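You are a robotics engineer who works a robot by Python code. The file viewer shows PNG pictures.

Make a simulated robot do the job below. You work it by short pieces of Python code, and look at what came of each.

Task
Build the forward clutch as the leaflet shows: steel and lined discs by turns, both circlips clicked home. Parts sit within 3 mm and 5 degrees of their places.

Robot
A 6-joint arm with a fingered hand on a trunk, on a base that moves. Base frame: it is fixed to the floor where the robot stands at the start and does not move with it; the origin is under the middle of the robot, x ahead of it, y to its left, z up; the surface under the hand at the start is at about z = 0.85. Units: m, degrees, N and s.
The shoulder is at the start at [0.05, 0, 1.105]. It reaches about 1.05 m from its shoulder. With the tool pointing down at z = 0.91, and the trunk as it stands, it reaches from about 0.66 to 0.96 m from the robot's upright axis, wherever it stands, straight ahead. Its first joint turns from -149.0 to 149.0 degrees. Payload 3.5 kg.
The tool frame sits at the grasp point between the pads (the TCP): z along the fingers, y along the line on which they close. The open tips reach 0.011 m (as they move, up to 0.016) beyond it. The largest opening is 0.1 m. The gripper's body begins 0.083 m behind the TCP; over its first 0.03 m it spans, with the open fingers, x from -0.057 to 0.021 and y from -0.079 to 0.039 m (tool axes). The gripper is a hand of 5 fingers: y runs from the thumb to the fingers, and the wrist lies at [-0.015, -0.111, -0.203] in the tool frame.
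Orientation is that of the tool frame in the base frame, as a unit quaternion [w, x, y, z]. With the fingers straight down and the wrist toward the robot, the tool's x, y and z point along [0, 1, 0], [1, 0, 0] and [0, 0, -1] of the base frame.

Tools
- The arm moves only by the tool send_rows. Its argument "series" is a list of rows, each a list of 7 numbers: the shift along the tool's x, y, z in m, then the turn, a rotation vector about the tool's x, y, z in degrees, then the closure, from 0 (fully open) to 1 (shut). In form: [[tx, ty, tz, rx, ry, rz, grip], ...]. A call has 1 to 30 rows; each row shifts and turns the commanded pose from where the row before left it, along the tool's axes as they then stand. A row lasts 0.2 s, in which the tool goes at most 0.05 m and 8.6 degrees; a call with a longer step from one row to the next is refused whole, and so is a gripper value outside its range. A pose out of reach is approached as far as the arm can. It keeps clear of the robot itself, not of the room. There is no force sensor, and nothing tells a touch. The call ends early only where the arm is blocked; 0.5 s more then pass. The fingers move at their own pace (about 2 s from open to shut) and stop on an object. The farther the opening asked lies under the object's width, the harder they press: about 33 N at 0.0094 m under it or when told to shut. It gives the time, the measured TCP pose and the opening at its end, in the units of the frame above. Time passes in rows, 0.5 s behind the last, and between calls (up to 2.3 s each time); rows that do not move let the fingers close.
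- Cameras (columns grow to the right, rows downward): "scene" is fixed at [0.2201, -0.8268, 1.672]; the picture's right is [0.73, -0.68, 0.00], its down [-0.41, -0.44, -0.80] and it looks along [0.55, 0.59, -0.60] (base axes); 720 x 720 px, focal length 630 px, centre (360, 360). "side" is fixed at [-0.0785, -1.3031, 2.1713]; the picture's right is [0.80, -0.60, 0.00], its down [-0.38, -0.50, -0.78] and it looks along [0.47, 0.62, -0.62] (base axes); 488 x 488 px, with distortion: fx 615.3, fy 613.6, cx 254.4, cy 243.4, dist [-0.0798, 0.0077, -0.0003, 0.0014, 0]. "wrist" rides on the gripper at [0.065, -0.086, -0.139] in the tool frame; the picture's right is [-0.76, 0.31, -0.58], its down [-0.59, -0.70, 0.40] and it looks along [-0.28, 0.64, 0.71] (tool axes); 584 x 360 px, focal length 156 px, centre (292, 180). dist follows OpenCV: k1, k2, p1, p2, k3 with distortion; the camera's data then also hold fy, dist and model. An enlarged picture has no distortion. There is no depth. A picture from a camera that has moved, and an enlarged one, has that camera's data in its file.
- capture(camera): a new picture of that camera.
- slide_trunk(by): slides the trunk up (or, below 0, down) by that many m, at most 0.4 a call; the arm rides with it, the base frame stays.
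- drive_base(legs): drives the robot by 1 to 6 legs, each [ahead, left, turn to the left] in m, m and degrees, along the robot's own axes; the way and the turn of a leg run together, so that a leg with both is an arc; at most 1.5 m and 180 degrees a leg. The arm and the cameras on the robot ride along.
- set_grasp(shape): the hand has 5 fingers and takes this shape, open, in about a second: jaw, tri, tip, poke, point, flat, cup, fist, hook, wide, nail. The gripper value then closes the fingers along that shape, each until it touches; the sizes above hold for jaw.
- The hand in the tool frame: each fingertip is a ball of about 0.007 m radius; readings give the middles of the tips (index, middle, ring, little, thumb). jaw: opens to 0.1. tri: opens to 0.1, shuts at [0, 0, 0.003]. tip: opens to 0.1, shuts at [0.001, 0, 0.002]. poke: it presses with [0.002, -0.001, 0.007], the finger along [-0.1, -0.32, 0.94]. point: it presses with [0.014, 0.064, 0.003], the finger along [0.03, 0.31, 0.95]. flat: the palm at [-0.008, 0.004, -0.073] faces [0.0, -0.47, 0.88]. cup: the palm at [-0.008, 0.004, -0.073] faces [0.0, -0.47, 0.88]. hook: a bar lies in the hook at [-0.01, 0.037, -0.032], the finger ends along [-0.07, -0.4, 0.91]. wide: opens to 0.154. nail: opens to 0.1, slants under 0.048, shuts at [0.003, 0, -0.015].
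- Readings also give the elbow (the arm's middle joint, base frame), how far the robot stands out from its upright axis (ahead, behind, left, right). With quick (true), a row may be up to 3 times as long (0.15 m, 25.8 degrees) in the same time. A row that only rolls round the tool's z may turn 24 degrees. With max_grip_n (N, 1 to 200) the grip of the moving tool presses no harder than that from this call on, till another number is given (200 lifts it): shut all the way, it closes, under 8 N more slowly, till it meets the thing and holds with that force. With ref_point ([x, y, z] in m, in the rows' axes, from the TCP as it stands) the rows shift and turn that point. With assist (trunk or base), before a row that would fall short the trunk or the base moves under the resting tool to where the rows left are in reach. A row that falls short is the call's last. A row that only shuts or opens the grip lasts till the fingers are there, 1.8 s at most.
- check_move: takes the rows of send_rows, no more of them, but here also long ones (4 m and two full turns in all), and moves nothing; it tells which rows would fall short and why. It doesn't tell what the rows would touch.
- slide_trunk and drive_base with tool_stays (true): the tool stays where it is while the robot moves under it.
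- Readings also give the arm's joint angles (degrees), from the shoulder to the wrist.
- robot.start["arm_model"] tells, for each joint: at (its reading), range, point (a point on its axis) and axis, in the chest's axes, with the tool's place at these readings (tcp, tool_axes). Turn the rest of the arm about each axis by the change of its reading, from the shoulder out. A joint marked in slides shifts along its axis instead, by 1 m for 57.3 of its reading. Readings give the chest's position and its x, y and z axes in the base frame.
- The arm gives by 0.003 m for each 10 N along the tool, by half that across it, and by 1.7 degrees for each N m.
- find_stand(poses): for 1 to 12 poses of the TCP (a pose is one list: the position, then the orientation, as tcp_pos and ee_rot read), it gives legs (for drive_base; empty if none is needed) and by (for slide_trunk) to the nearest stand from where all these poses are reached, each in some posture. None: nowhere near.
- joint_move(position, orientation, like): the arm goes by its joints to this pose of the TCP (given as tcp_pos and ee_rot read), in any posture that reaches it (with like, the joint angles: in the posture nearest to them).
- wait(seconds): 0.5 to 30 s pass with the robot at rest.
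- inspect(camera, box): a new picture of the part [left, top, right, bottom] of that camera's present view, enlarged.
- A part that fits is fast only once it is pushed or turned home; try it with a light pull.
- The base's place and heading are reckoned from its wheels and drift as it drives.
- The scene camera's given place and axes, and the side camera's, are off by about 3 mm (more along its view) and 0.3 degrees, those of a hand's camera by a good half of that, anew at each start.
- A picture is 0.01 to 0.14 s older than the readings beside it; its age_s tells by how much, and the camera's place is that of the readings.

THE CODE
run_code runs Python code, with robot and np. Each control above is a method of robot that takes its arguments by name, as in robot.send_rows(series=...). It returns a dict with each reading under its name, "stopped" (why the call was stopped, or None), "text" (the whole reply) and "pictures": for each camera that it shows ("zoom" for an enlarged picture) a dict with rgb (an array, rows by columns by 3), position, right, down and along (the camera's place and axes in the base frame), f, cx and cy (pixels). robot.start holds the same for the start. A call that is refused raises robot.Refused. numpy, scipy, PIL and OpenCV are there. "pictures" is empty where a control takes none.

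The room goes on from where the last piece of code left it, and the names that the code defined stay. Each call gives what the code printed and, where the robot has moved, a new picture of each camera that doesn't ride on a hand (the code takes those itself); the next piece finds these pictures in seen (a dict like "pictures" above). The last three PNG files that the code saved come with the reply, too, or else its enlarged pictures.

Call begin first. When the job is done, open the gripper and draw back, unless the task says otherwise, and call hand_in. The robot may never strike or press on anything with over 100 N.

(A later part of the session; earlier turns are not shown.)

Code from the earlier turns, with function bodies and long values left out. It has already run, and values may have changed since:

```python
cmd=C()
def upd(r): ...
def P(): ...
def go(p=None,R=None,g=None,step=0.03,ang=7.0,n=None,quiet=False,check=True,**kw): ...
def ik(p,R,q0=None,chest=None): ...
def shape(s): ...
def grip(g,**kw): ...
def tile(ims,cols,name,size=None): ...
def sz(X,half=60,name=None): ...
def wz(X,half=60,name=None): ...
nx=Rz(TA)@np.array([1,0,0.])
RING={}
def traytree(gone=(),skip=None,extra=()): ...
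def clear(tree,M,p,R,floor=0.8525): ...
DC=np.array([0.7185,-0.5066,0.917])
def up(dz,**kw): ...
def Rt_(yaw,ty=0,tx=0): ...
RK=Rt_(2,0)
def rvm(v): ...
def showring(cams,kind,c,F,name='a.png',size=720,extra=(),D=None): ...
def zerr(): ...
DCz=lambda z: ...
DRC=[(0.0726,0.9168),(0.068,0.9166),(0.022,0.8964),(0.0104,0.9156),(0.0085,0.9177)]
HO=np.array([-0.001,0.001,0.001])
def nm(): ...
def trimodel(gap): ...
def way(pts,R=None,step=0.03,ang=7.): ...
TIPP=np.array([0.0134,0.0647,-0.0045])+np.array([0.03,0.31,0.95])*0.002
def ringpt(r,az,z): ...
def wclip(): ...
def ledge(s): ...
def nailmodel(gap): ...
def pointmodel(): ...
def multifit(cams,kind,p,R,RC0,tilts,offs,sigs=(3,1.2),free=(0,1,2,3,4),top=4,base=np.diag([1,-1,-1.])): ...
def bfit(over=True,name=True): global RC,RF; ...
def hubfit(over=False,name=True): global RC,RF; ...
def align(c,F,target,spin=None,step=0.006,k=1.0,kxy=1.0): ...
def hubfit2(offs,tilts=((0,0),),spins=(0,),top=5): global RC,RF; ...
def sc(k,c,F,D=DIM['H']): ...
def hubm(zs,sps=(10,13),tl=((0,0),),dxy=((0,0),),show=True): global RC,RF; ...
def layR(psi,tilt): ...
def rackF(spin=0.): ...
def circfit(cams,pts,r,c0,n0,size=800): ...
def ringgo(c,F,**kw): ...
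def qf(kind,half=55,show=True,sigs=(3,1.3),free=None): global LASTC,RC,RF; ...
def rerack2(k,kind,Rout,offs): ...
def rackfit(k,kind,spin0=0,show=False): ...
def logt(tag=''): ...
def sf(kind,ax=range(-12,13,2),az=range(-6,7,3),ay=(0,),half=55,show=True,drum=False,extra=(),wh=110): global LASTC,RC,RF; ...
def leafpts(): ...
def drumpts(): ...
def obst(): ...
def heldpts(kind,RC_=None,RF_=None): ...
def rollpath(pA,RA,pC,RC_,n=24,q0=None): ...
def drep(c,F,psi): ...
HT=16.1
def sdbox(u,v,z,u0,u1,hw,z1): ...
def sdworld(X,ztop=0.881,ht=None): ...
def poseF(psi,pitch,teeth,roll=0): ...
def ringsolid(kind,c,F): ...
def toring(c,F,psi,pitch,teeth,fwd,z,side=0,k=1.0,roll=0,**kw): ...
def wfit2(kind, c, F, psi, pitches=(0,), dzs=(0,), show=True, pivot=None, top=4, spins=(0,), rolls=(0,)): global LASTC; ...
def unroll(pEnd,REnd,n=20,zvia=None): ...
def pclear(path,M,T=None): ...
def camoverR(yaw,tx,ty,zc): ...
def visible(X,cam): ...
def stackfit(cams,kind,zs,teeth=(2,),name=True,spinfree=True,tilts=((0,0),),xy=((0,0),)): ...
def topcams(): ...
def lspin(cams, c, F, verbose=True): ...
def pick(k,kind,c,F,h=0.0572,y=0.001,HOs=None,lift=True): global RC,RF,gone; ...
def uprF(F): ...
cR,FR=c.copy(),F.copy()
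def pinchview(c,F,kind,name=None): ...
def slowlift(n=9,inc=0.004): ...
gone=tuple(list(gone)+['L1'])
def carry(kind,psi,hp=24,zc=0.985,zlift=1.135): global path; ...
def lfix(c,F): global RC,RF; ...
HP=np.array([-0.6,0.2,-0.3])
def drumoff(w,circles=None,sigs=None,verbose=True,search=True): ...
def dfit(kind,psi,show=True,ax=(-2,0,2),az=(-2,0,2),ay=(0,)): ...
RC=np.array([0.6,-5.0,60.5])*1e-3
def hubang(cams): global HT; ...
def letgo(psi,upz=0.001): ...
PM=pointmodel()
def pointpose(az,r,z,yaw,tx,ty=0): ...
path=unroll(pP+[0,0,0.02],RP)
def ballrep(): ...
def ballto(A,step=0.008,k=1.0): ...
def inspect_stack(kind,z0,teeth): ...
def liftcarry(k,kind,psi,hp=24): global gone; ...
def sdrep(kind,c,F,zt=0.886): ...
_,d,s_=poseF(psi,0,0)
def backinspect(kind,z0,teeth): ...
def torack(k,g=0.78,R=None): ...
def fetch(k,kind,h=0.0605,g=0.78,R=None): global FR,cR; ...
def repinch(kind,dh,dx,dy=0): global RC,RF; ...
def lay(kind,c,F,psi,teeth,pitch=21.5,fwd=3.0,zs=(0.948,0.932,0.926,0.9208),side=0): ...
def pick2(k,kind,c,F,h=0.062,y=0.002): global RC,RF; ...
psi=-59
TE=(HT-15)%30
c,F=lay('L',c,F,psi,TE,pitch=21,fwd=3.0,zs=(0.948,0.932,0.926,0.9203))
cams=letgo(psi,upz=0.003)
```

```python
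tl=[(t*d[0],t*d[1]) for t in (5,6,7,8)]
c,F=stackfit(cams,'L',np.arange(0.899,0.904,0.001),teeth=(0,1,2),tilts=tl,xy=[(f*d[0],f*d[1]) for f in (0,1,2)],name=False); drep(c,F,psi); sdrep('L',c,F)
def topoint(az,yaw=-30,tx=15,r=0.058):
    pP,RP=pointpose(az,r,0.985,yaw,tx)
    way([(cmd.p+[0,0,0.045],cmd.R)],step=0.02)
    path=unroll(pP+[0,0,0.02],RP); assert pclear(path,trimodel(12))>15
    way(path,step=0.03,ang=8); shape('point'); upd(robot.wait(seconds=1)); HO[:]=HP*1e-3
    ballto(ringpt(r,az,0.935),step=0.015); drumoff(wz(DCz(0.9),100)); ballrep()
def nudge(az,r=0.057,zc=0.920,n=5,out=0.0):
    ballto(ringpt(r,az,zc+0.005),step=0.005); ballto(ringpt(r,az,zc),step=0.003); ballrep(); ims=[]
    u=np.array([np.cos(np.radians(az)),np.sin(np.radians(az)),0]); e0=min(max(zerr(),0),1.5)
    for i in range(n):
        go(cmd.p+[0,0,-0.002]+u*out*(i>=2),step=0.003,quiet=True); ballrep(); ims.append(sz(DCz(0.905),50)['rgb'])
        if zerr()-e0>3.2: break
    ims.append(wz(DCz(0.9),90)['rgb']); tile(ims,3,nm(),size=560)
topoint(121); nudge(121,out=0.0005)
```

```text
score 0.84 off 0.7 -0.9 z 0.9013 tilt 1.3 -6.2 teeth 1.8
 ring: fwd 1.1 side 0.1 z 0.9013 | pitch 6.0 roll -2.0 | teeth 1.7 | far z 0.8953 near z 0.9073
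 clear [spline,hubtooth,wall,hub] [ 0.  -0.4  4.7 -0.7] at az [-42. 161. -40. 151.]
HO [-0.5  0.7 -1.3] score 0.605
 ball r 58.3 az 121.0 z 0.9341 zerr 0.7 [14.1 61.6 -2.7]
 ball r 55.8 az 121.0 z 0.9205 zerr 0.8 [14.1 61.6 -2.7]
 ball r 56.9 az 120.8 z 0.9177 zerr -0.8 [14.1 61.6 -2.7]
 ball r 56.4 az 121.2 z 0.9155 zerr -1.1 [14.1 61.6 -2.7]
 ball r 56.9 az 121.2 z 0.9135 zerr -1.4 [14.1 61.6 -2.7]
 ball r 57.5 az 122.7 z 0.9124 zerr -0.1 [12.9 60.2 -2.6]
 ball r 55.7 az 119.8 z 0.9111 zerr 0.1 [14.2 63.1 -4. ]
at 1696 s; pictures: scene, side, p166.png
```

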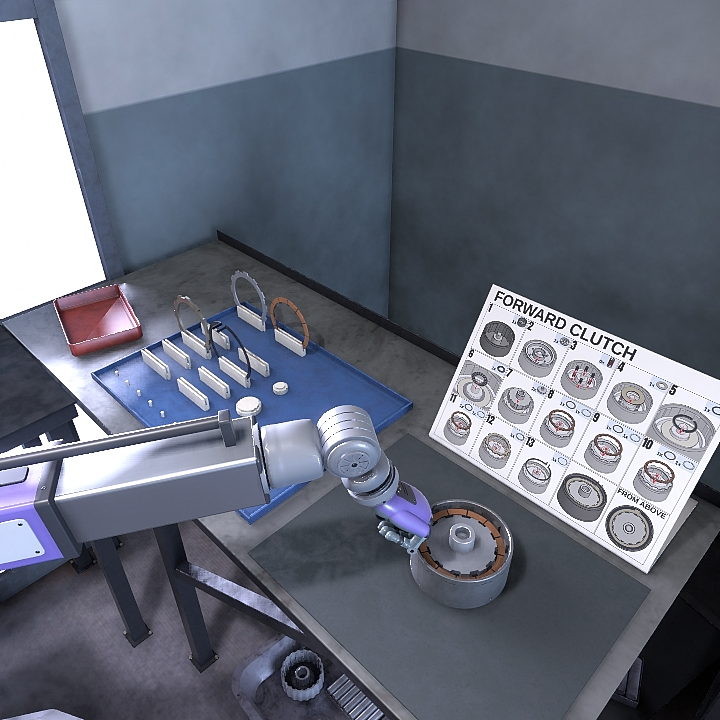

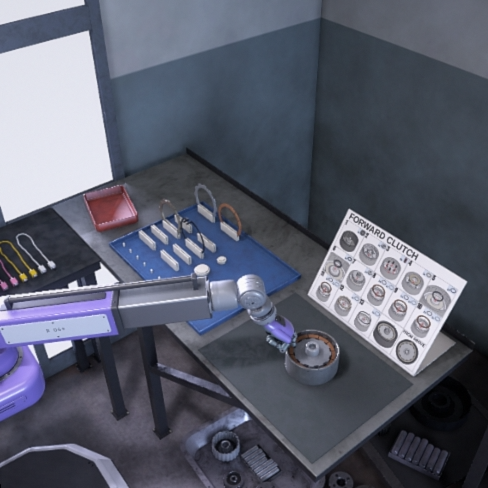

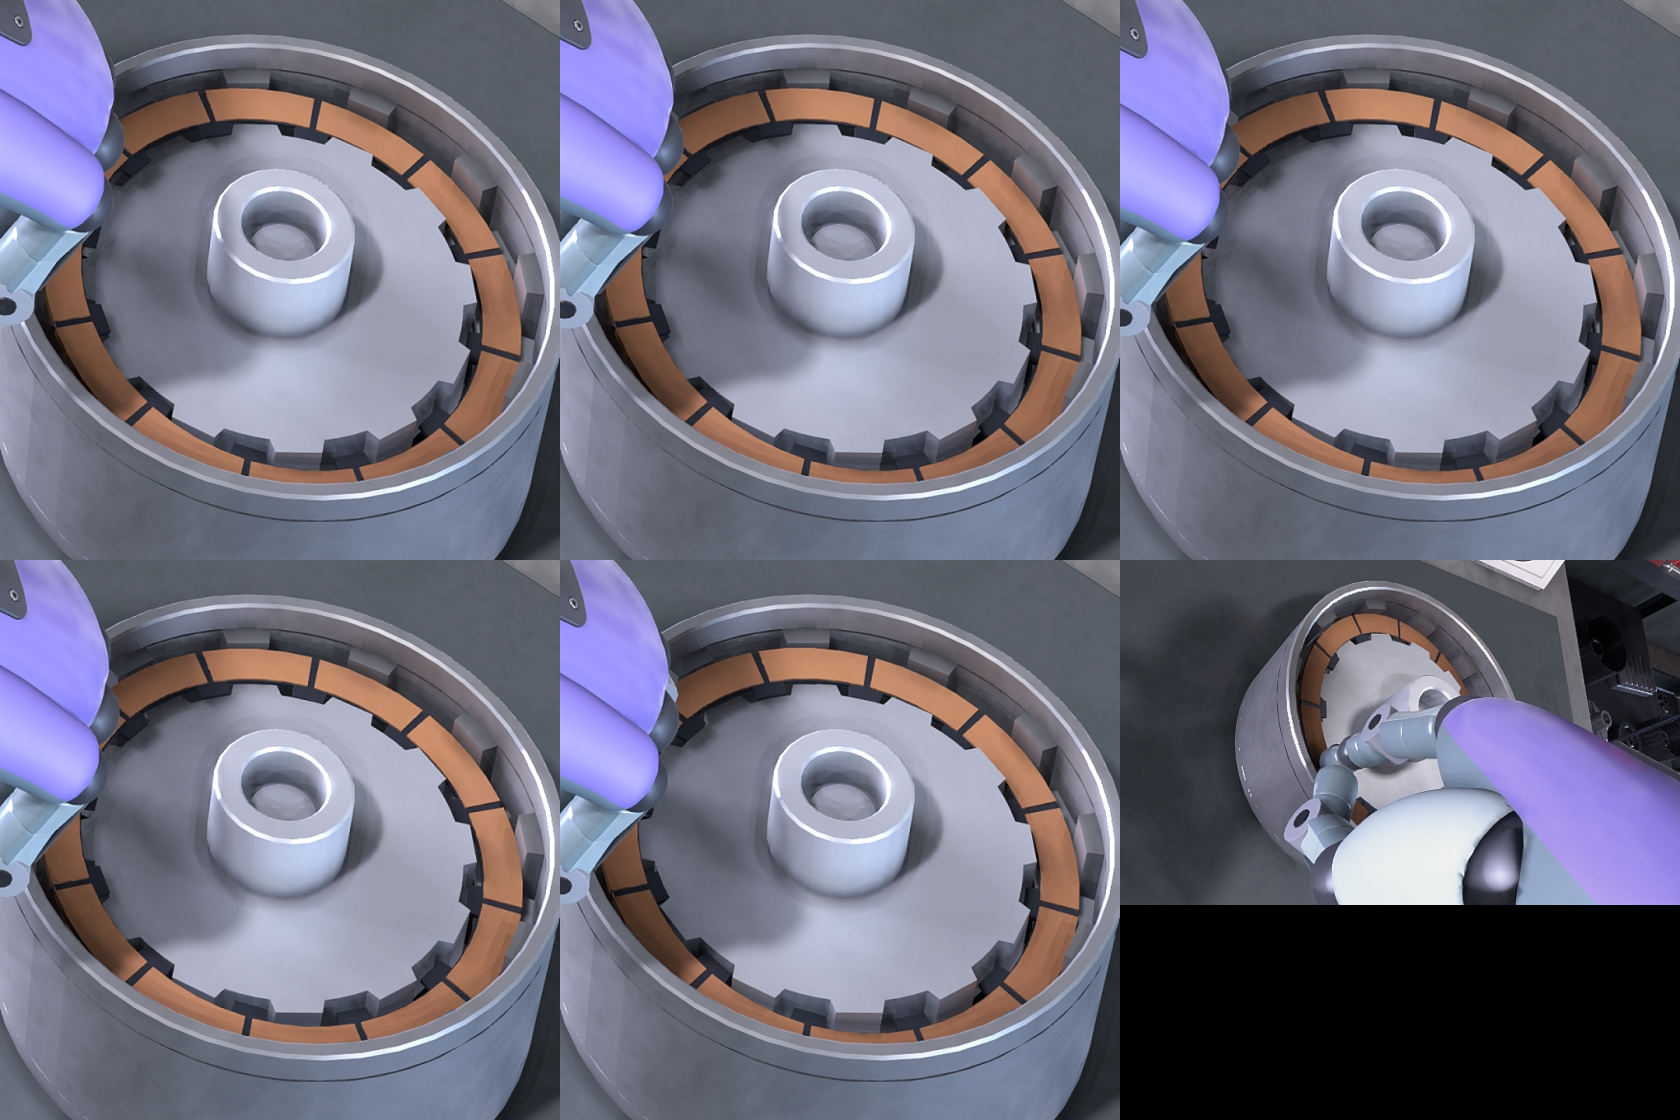

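```python
up(0.02,step=0.006,quiet=True); go(cmd.p+[-0.02,0.03,0.02],step=0.015,quiet=True)
def loose(kind,zs,teeth,show=True):
    cams=[sz(DCz(0.9),55),drumoff(wz(DCz(0.9),95),DRC[:2])]
    tl=[(0,0)]+[(t*np.cos(a),t*np.sin(a)) for t in (3,6) for a in np.radians(np.arange(0,360,30))]
    c,F=stackfit(cams,kind,zs,teeth=teeth,tilts=tl,name=False)
    if kind=='L': F=lspin(cams,c,F)
    c,F=stackfit(cams,kind,[c[2]],teeth=(np.degrees(np.arctan2(F[1,0],F[0,0]))%30,),tilts=[np.degrees(F[:2,2])],xy=[(c[:2]-DC[:2])*1000],name=show)
    hi=np.degrees(np.arctan2(-F[1,2],-F[0,2])); tt=np.degrees(np.arccos(F[2,2])); print('high side az %.0f tilt %.1f high z %.4f low z %.4f'%(hi,tt,c[2]+0.0575*np.sin(np.radians(tt)),c[2]-0.0575*np.sin(np.radians(tt)))); hubang(cams); sdrep(kind,c,F)
    return c,F,cams
c,F,cams=loose('L',np.arange(0.895,0.904,0.0015),(1,))
```

```text
HO [-1.2  0.4 -0.4] score 0.578
score 0.78 off -0.5 -0.2 z 0.9009 tilt -2.0 -5.6 teeth 0.6
 groove phase 1.2 strength 13.0
score 0.79 off -0.2 -0.2 z 0.9007 tilt -2.0 -5.7 teeth 2.8
high side az 70 tilt 6.1 high z 0.9068 low z 0.8947
hub teeth 16.1 off [0.1 0.5]
 clear [spline,hubtooth,wall,hub] [0.8 0.2 5.4 0. ] at az [-163.   41. -175.   33.]
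at 1698 s; pictures: scene, side, p167.png
```

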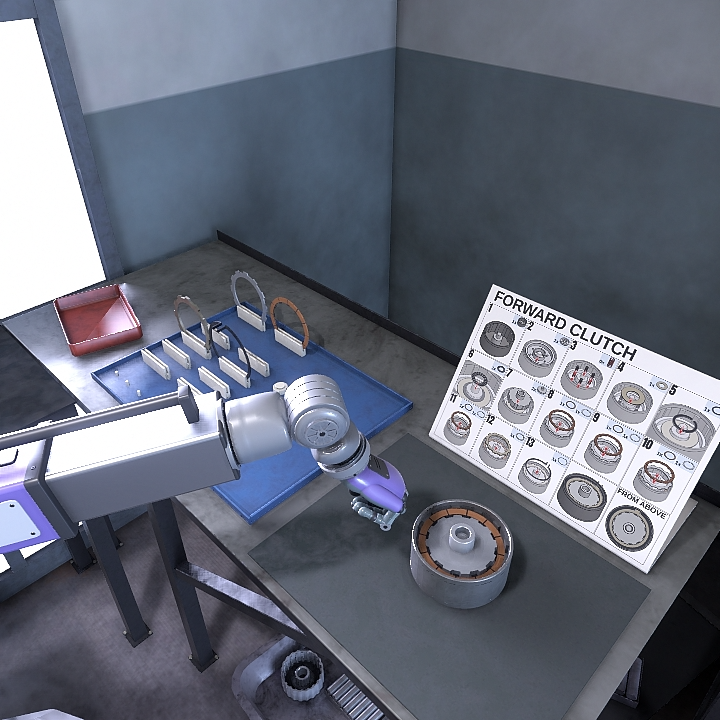

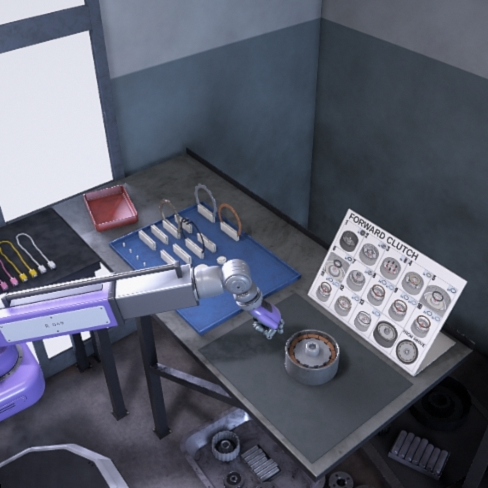

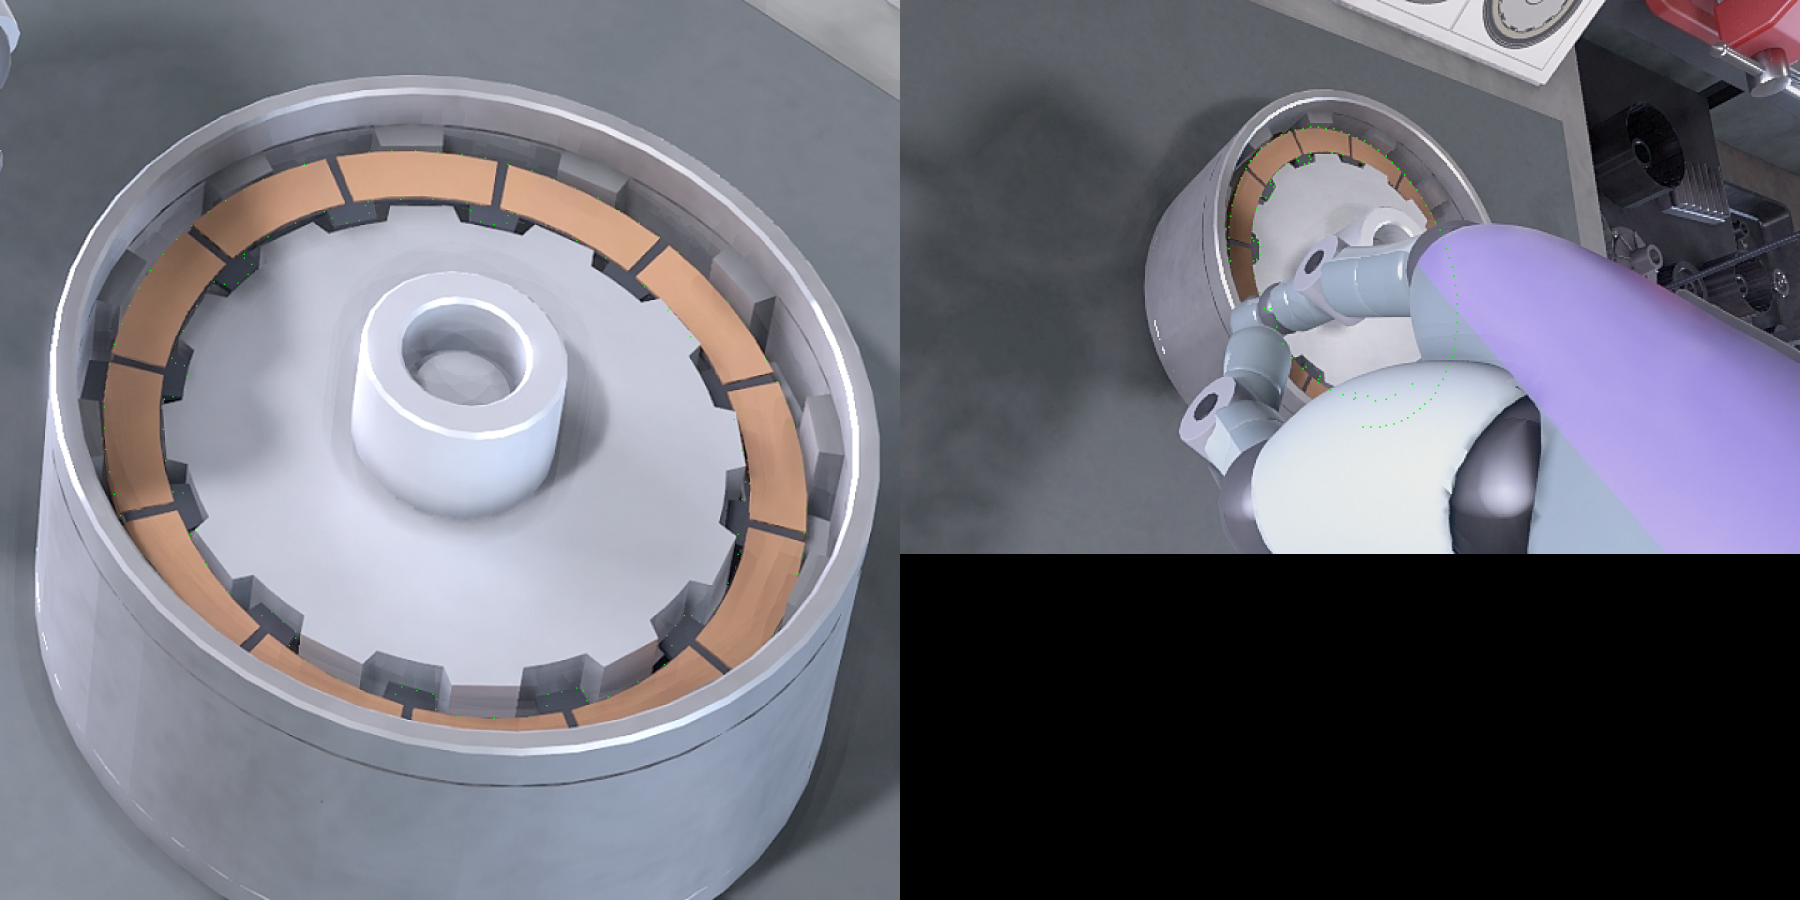

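```python
def pcheck(az,z,r=0.057,R=None):
    R_=cmd.R if R is None else R; p_=ringpt(r,az,z)-R_@(TIPP+np.array([0.03,0.31,0.95])*0.002); X=p_+PM[:,:3]@R_.T; sd=sdworld(X).min(1)-PM[:,3]; far=np.linalg.norm(PM[:,:3]-TIPP,axis=1)>0.02
    print('clear finger %.1f rest %.1f'%(sd[~far].min()*1000,sd[far].min()*1000),ik(p_,R_)[0].round()); return sd[far].min()
assert pcheck(61,0.909)>0.004
ballto(ringpt(0.057,61,0.95),step=0.015); ballto(ringpt(0.057,61,0.932),step=0.01); drumoff(wz(DCz(0.9),100)); ballrep()
nudge(61,zc=0.919,out=0.0007)
```

```text
clear finger 3.9 rest 12.4 [ 28.  94.   0.  14.  -1. -72.   2.]
HO [-0.5  0.1 -1.4] score 0.760
 ball r 58.5 az 58.9 z 0.9319 zerr 0.8 [13.9 61.9 -4.5]
 ball r 56.7 az 60.9 z 0.9194 zerr 1.3 [13.9 61.9 -4.5]
 ball r 56.8 az 61.4 z 0.9171 zerr 0.3 [13.9 61.9 -4.5]
 ball r 56.9 az 60.8 z 0.9157 zerr 1.5 [13.9 61.9 -4.5]
 ball r 56.9 az 61.0 z 0.9140 zerr 2.2 [13.9 61.9 -4.5]
 ball r 58.2 az 61.6 z 0.9121 zerr 2.4 [13.9 61.9 -4.5]
 ball r 58.2 az 61.4 z 0.9087 zerr 1.7 [13.  62.3 -3.5]
at 1705 s; pictures: scene, side, p168.png
```

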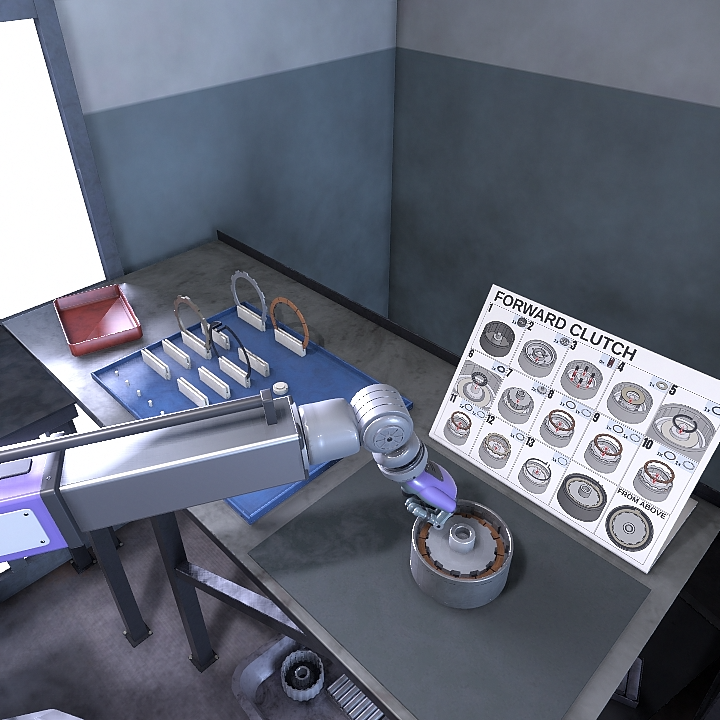

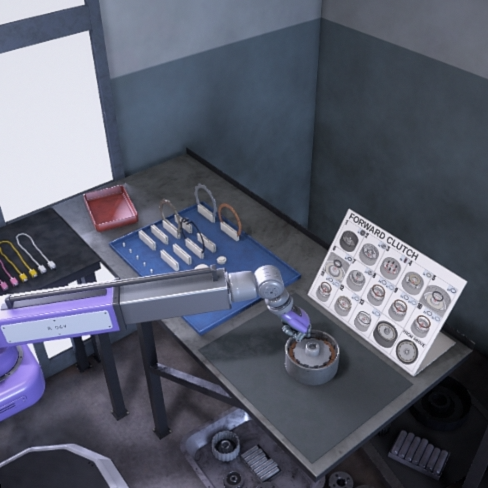

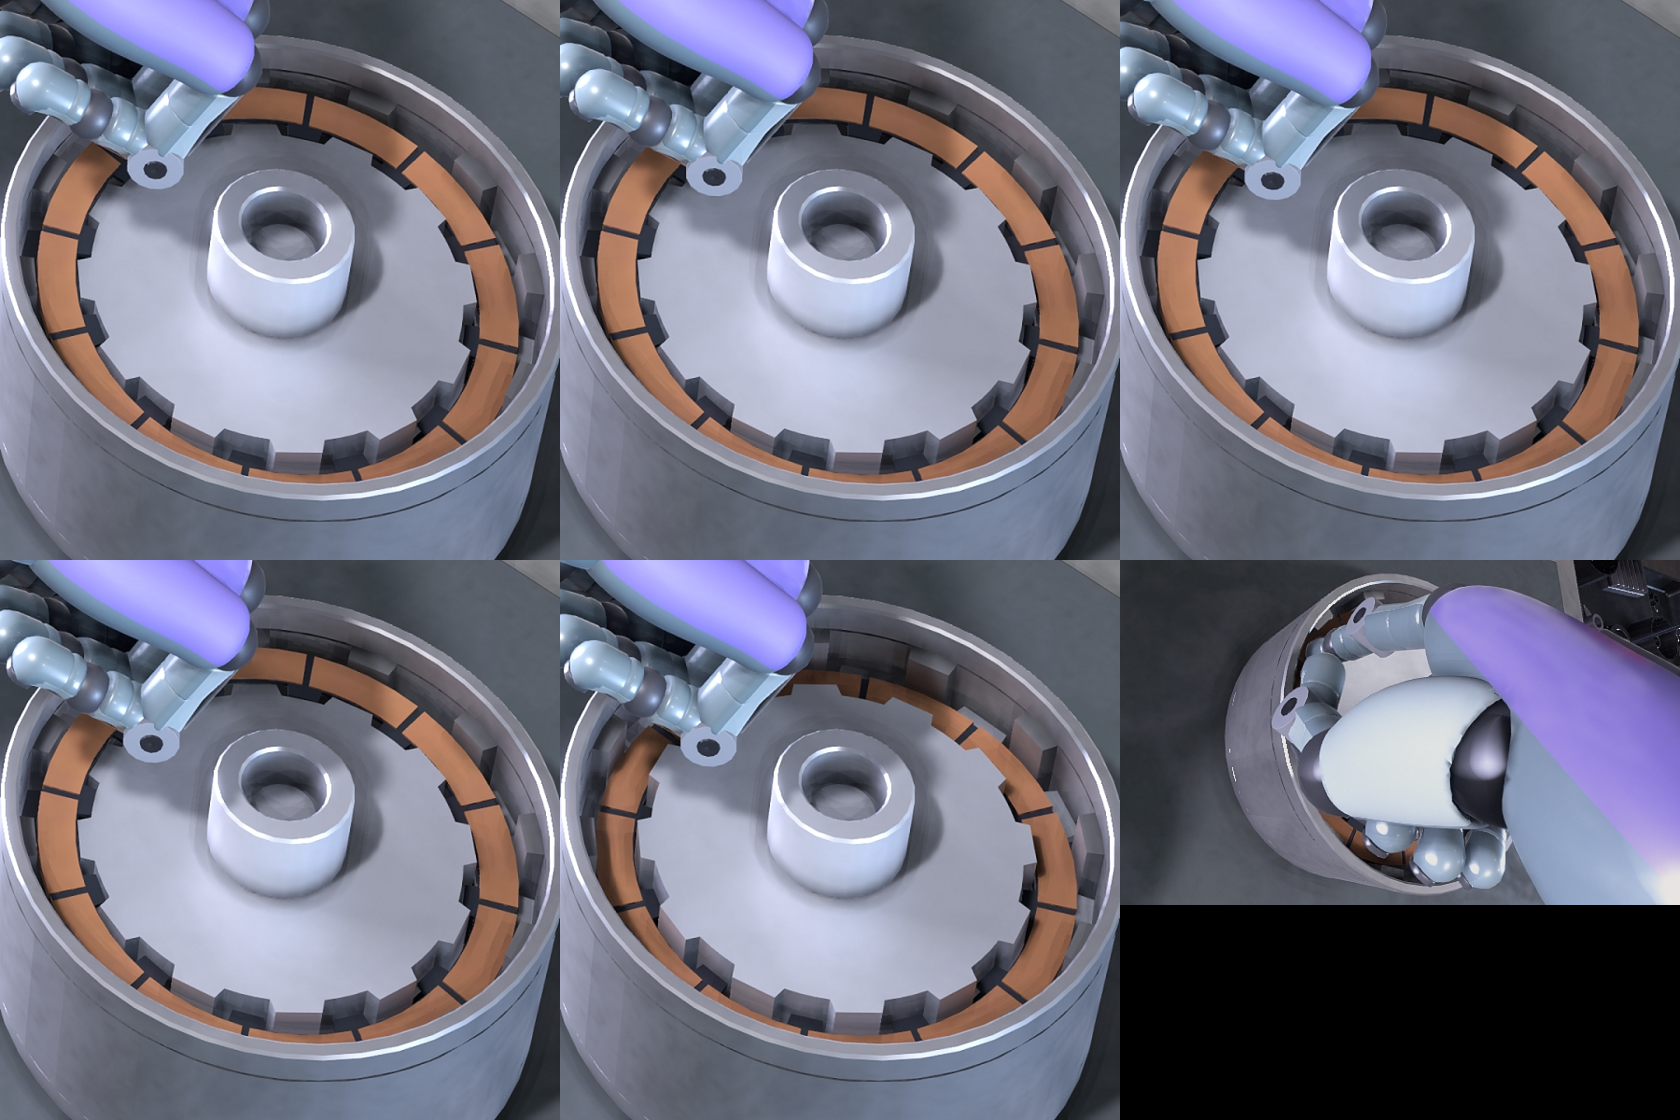

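```python
def frompoint():
    up(0.03,step=0.008,quiet=True); up(0.05,step=0.02,quiet=True); shape('tri'); grip(0.78)
frompoint(); c,F,cams=inspect_stack('L',0.8950,(0,2,4))
for k in ('S4','L4'):
    Tn=traytree(tuple(list(gone)+[k]),None,[])
    for lean in (0,30,45):
        R_=rvm(nx*lean)@RK; p_=RING[k]-R_@np.array([0,0.002,0.062])
        print(k,lean,p_.round(3),round(min(clear(Tn,trimodel(20),p_-R_[:,2]*t,R_) for t in (0,0.01,0.02,0.03))*1000,1),[ik(p_+[0,0,dz],R_,[-15,95,0,8,0,-60,0])[0][3].round(1) for dz in (0,0.04,0.085)],ik(p_,R_,[-15,95,0,8,0,-60,0])[0].round())
```

```text
HO [-1.6  0.1 -0.3] score 0.829
score 0.90 off -0.1 0.2 z 0.8954 tilt -0.5 -0.2 teeth 0.7
hub teeth 16.1 off [-0.1  0.4]
S4 0 [0.873 0.251 0.981] 77.8 [np.float64(20.2), np.float64(20.4), np.float64(20.9)] [-23.  95.   0.  20. -14. -61.  23.]
S4 30 [0.874 0.22  0.973] 21.6 [np.float64(17.9), np.float64(18.1), np.float64(18.4)] [-14.  93.   0.  18.  20. -50.  15.]
S4 45 [0.874 0.208 0.963] -3.5 [np.float64(17.4), np.float64(17.4), np.float64(17.6)] [-10.  89.   0.  17.  41. -47.   7.]
L4 0 [0.878 0.108 0.976] 71.4 [np.float64(17.9), np.float64(18.2), np.float64(18.7)] [-13.  95.   0.  18.  -8. -59.  12.]
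L4 30 [0.879 0.077 0.968] 74.1 [np.float64(17.0), np.float64(17.2), np.float64(17.5)] [ -3.  92.   0.  17.  28. -54.   3.]
L4 45 [0.879 0.064 0.958] 63.5 [np.float64(17.0), np.float64(17.0), np.float64(17.2)] [  1.  89.   0.  17.  47. -54.  -3.]
at 1713 s; pictures: scene, side, p169.png
```

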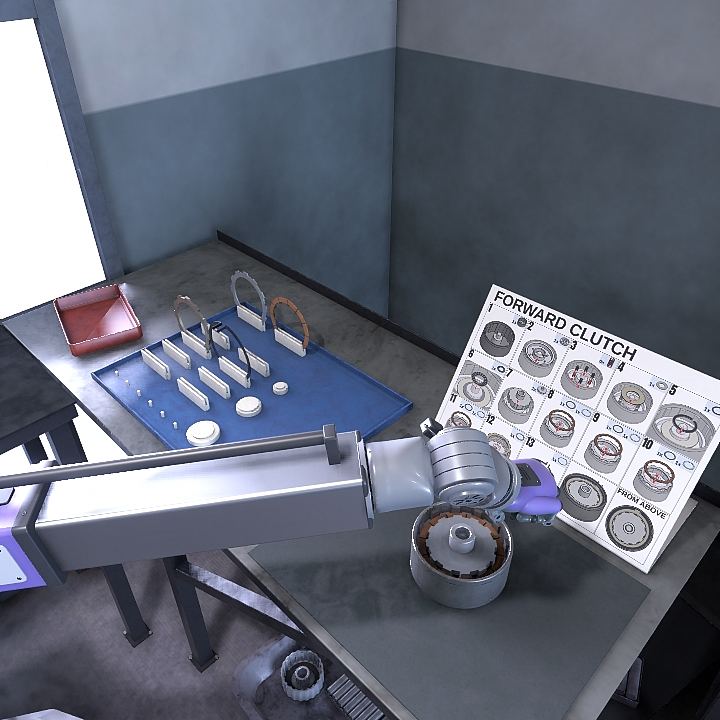

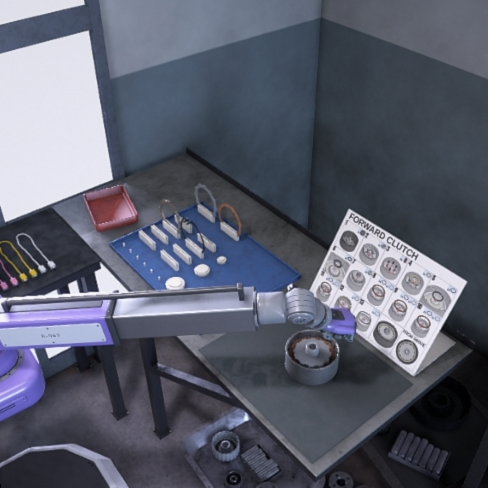

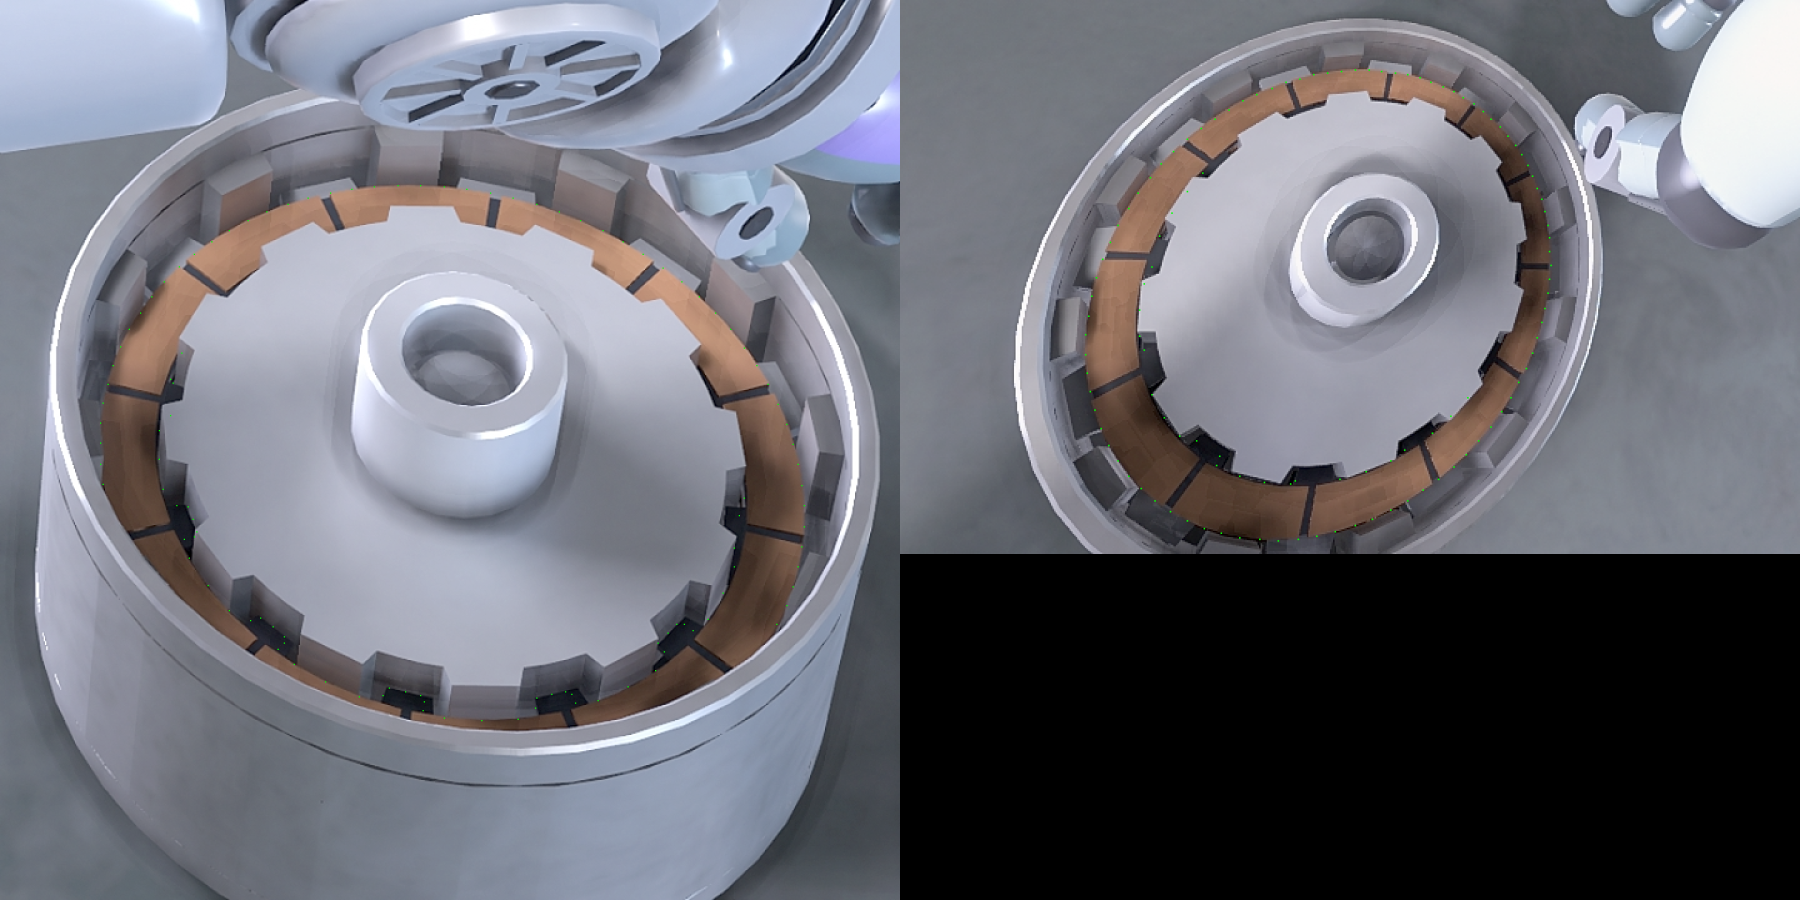

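```python
def carry(kind,psi,hp=24,zc=0.985,zlift=1.14):
    global path
    pA=np.array([0.665,-0.26,1.045]); RA=Rt_(-15); RL=layR(psi,hp); pC=DCz(zc)-RL@RC
    path,qA,qC=rollpath(pA,RA,pC,RL); cl=pclear(path,np.vstack([trimodel(3),heldpts(kind)])); print('path clear %.0f'%cl,qC.round())
    assert cl>12
    way([(cmd.p+[0,0,0.015],cmd.R),(np.r_[min(cmd.p[0],0.83),cmd.p[1],zlift],cmd.R)],step=0.02); logt()
    way([(np.array([0.655,-0.07,zlift]),Rt_(-5)),(np.array([0.665,-0.22,1.10]),RA),(pA,RA)],step=0.03); logt()
    HO[:]=[-0.001,0.001,0]
    way(path[:12],step=0.02,ang=6); logt()
    c,F=sf(kind,show=False)
    way(path[12:],step=0.02,ang=6); logt(); HO[:]=0
    c,F=sf(kind,drum=True,half=62,show=False)
    if kind=='L': c,F=lfix(c,F)
    showring(LASTC,kind,c,F,name=nm(),size=800); drep(c,F,psi)
    return c,F
c,F=fetch('S4','S',h=0.063,g=0.76,R=rvm(nx*30)@RK)
```

```text
hand off [ 3.8 -1.9 -1.3] score 0.755
ring c [0.8752 0.2524 0.9185] n [0.999 0.042 0.009] score 0.728 {}
in tool [ 3.7 -4.9 98.7] HO [ 1.8  0.5 -0.8] tilt 0.5 twist 0.4 spin -0.1
in tool [ 3.3 -2.7 88.7] HO [ 1.5 -0.1 -1. ]
in tool [-0.3 -0.3 78.1] HO [-0.1 -0.1  2.6]
in tool [ 0.3 -1.1 66.6] HO [1.2 1.2 0.5]
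offs [[2.8, -1.4, 0.6], [1.6, -0.9, 5.1], [2.8, 0.2, 2.2]] errs [1.7 3.1 5.1 3.5 3.5]
 1728.2 [[9.0, 7.3, 2.2], [-9.1, 6.9, 2.6], [0.9, -4.2, 1.4]] 0.0 [ 2.5 -1.6  2.7]
score 0.659 c [0.8771 0.2525 0.9171] n [ 0.999  0.046 -0.016]
 RC [-1.   3.6 63.4] n [0.002 1.    0.024] tip R [62.1 61.4 61.9] tip n [ 2.3  1.9 -9.2]
true tips R [60.1 59.5 59.9]
lean at top 1.8 mm read h 62.1
at 1728 s; pictures: scene, side, p170.png
```

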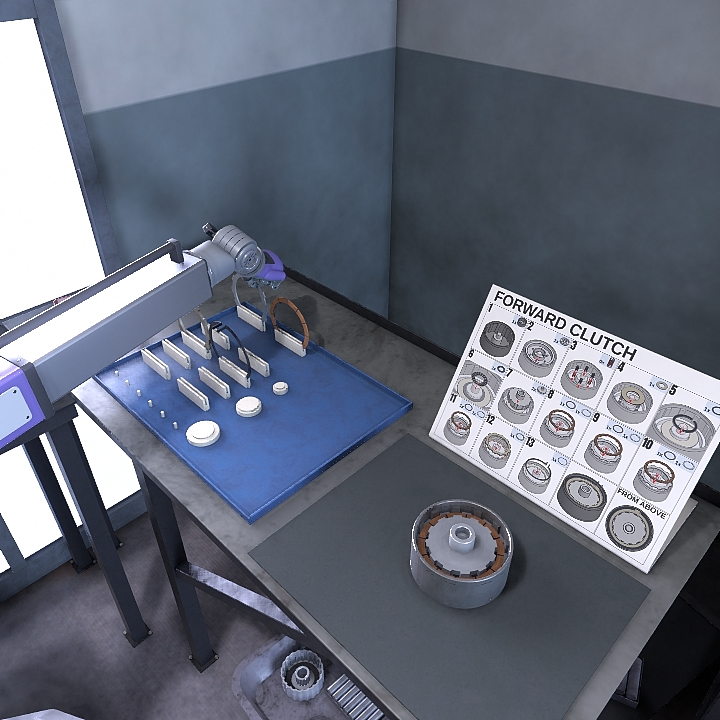

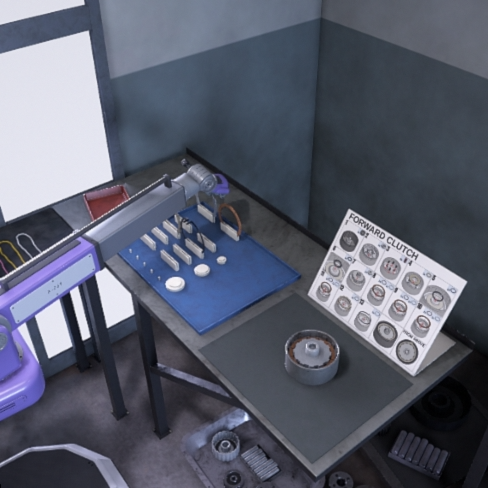

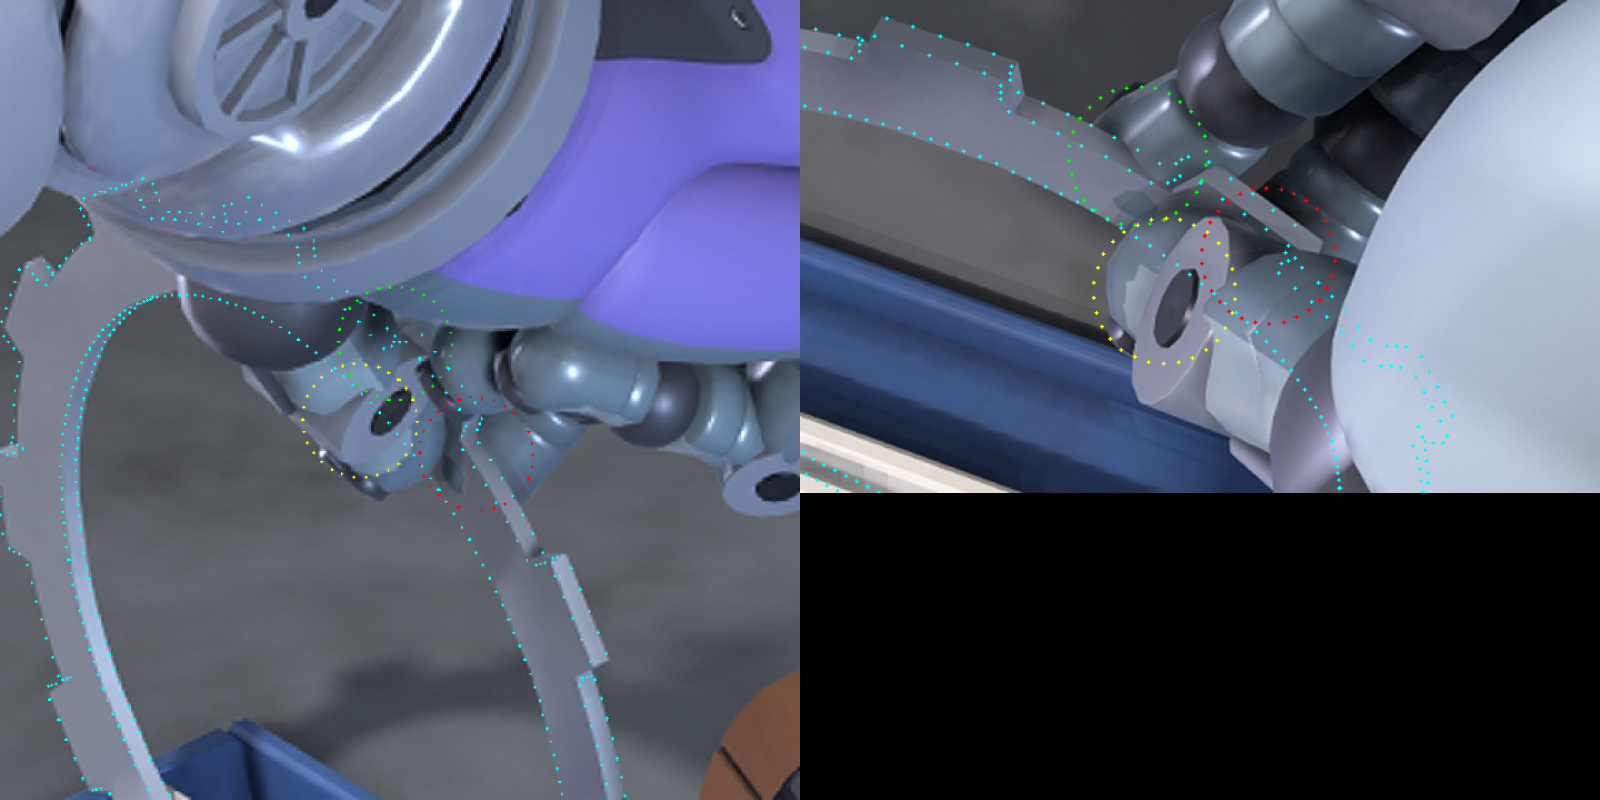

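```python
go(cmd.p-nx*0.001,quiet=True); HO[:]=[0.001,0.0003,0.0]
psi=-58
c,F=liftcarry('S4','S',psi)
c,F=lay('S',c,F,psi,1.7,fwd=2.9,side=-0.2,zs=(0.948,0.932,0.926,0.9214))
```

```text
1729.5 [[9.0, 7.3, 2.2], [-9.1, 6.9, 2.6], [0.9, -4.2, 1.4]] 0.0 [ 1.8 -1.6  0.8]
 1730.1 [[9.0, 7.3, 2.2], [-9.1, 6.9, 2.6], [0.9, -4.2, 1.4]] 0.0 [ 1.9 -3.1  2.1]
 1730.8 [[9.0, 7.3, 2.2], [-9.1, 6.9, 2.6], [0.9, -4.2, 1.4]] 0.0 [ 2.3 -1.4  2.7]
 1731.5 [[9.0, 7.3, 2.2], [-9.1, 6.9, 2.6], [0.9, -4.2, 1.4]] 0.0 [ 2.2 -1.3  3.3]
 1732.3 [[9.0, 7.3, 2.2], [-9.1, 6.9, 2.6], [0.9, -4.2, 1.4]] 0.0 [ 2.6 -1.6  1.8]
 1733.2 [[9.0, 7.3, 2.2], [-9.1, 6.9, 2.6], [0.9, -4.2, 1.4]] 0.0 [ 2.8 -0.9  2.6]
 1733.8 [[9.0, 7.3, 2.2], [-9.1, 6.9, 2.6], [0.9, -4.2, 1.4]] 0.0 [ 1.6 -1.9  2.7]
 1734.5 [[9.0, 7.3, 2.2], [-9.1, 6.9, 2.6], [0.9, -4.2, 1.4]] 0.0 [ 1.3 -2.7  1.8]
 1735.1 [[9.4, 7.5, 2.0], [-9.1, 6.9, 2.6], [0.9, -4.2, 1.4]] 0.0 [ 3.4 -2.3  1.4]
score 0.766 c [0.8718 0.2488 0.9533] n [ 0.995  0.03  -0.094]
 RC [-1.9 -3.  59.7] n [-0.051  0.995  0.083] tip R [59.6 58.2 58.1] tip n [ 5.1  5.5 -6.2]
path clear 25 [  22.   97.    0.   12.  -17.  -74. -143.]
 1737.0 [[8.0, 7.7, 1.9], [-9.4, 5.7, 1.9], [0.9, -4.2, 1.4]] 0.0037 [ 2.  -3.9  2.6]
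 1742.2 [[5.6, 8.4, 2.6], [-9.3, 6.0, 3.3], [-0.2, -2.5, 1.4]] 0.0026 [-0.7 -1.9 -0.3]
 1747.5 [[6.9, 8.2, 1.8], [-9.3, 6.0, 3.3], [-0.2, -2.5, 1.4]] 0.0023 [-1.  -0.8 -0.2]
score 0.900 c [ 0.6813 -0.4078  0.9911] n [ 0.68   0.435 -0.59 ]
 RC [-0.3 -1.9 59.7] n [-0.157  0.983  0.097] tip R [59.1 57.5 58. ] tip n [ 3.2  3.7 -6.2]
 1751.9 [[8.4, 5.7, 2.5], [-9.3, 6.2, 2.3], [-1.9, -4.7, 1.1]] 0.0 [-1.7 -2.  -0.7]
HO [-1.3  0.6 -0.2] score 0.717
score 0.791 c [ 0.7151 -0.505   0.9787] n [-0.251  0.347 -0.904]
 RC [-2.   3.3 59.9] n [ 0.033  0.999 -0.024] tip R [58.3 58.  59. ] tip n [ 4.1  4.  -6.6]
 ring: fwd -3.2 side -2.1 z 0.9787 | pitch 25.3 roll 1.7 | teeth 2.1 | far z 0.9542 near z 1.0033
HO [-1.2  0.2 -1. ] score 0.603
score 0.805 c [ 0.7212 -0.5089  0.9466] n [-0.183  0.318 -0.93 ]
 RC [-2.6  3.9 61.2] n [ 0.019  0.999 -0.025] tip R [59.7 59.3 60.4] tip n [ 3.4  3.6 -7.1]
 ring: fwd 3.4 side 1.1 z 0.9466 | pitch 21.5 roll -0.8 | teeth 1.6 | far z 0.9255 near z 0.9677
 1753.3 [[8.4, 5.7, 2.5], [-9.3, 6.2, 2.3], [-1.9, -4.7, 1.1]] 0.0 [-1.6  0.2  0.1]
HO [-1.2  0.3  0.4] score 0.683
score 0.795 c [ 0.7201 -0.5096  0.9329] n [-0.186  0.335 -0.923]
 RC [-2.9  4.8 60.7] n [ 0.002  0.999 -0.043] tip R [60.  58.6 59.7] tip n [ 4.5  3.9 -5.7]
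 ring: fwd 3.4 side -0.2 z 0.9329 | pitch 22.5 roll -1.1 | teeth 2.2 | far z 0.9109 near z 0.9549
 1754.1 [[7.7, 6.7, 1.5], [-9.3, 6.2, 2.3], [-0.5, -3.5, 1.3]] 0.0 [-0.4 -2.3  0.3]
HO [ 0.1  0.4 -0.3] score 0.728
score 0.808 c [ 0.7202 -0.5088  0.9262] n [-0.194  0.302 -0.933]
 RC [-2.3  3.9 60.5] n [ 0.004  0.999 -0.034] tip R [59.7 58.5 59.5] tip n [ 4.8  4.2 -5.4]
 ring: fwd 2.8 side 0.2 z 0.9262 | pitch 21.0 roll 0.3 | teeth 1.6 | far z 0.9056 near z 0.9468
 1755.0 [[7.7, 6.7, 1.5], [-9.3, 6.2, 2.3], [-0.5, -3.5, 1.3]] 0.0 [-1.5 -1.2  0.4]
HO [ 0.1  0.4 -1.2] score 0.732
score 0.800 c [ 0.7199 -0.5089  0.9206] n [-0.142  0.335 -0.931]
 RC [-2.8  3.9 60.3] n [-0.052  0.998 -0.024] tip R [60.  56.8 59.3] tip n [ 3.9  3.7 -6.7]
 ring: fwd 2.7 side 0.0 z 0.9206 | pitch 21.1 roll -3.3 | teeth 2.0 | far z 0.8999 near z 0.9413
 1756.1 [[10.8, 7.1, 1.8], [-8.9, 5.9, 3.7], [0.0, -4.1, 1.2]] 0.0 [-2.1 -1.8  0.9]
 clear [spline,hubtooth,wall,hub] [ 0.6 -0.5  0.   2.9] at az [-18. -68.   5. -72.]
at 1756 s; pictures: scene, side, p171.png, p172.png
```

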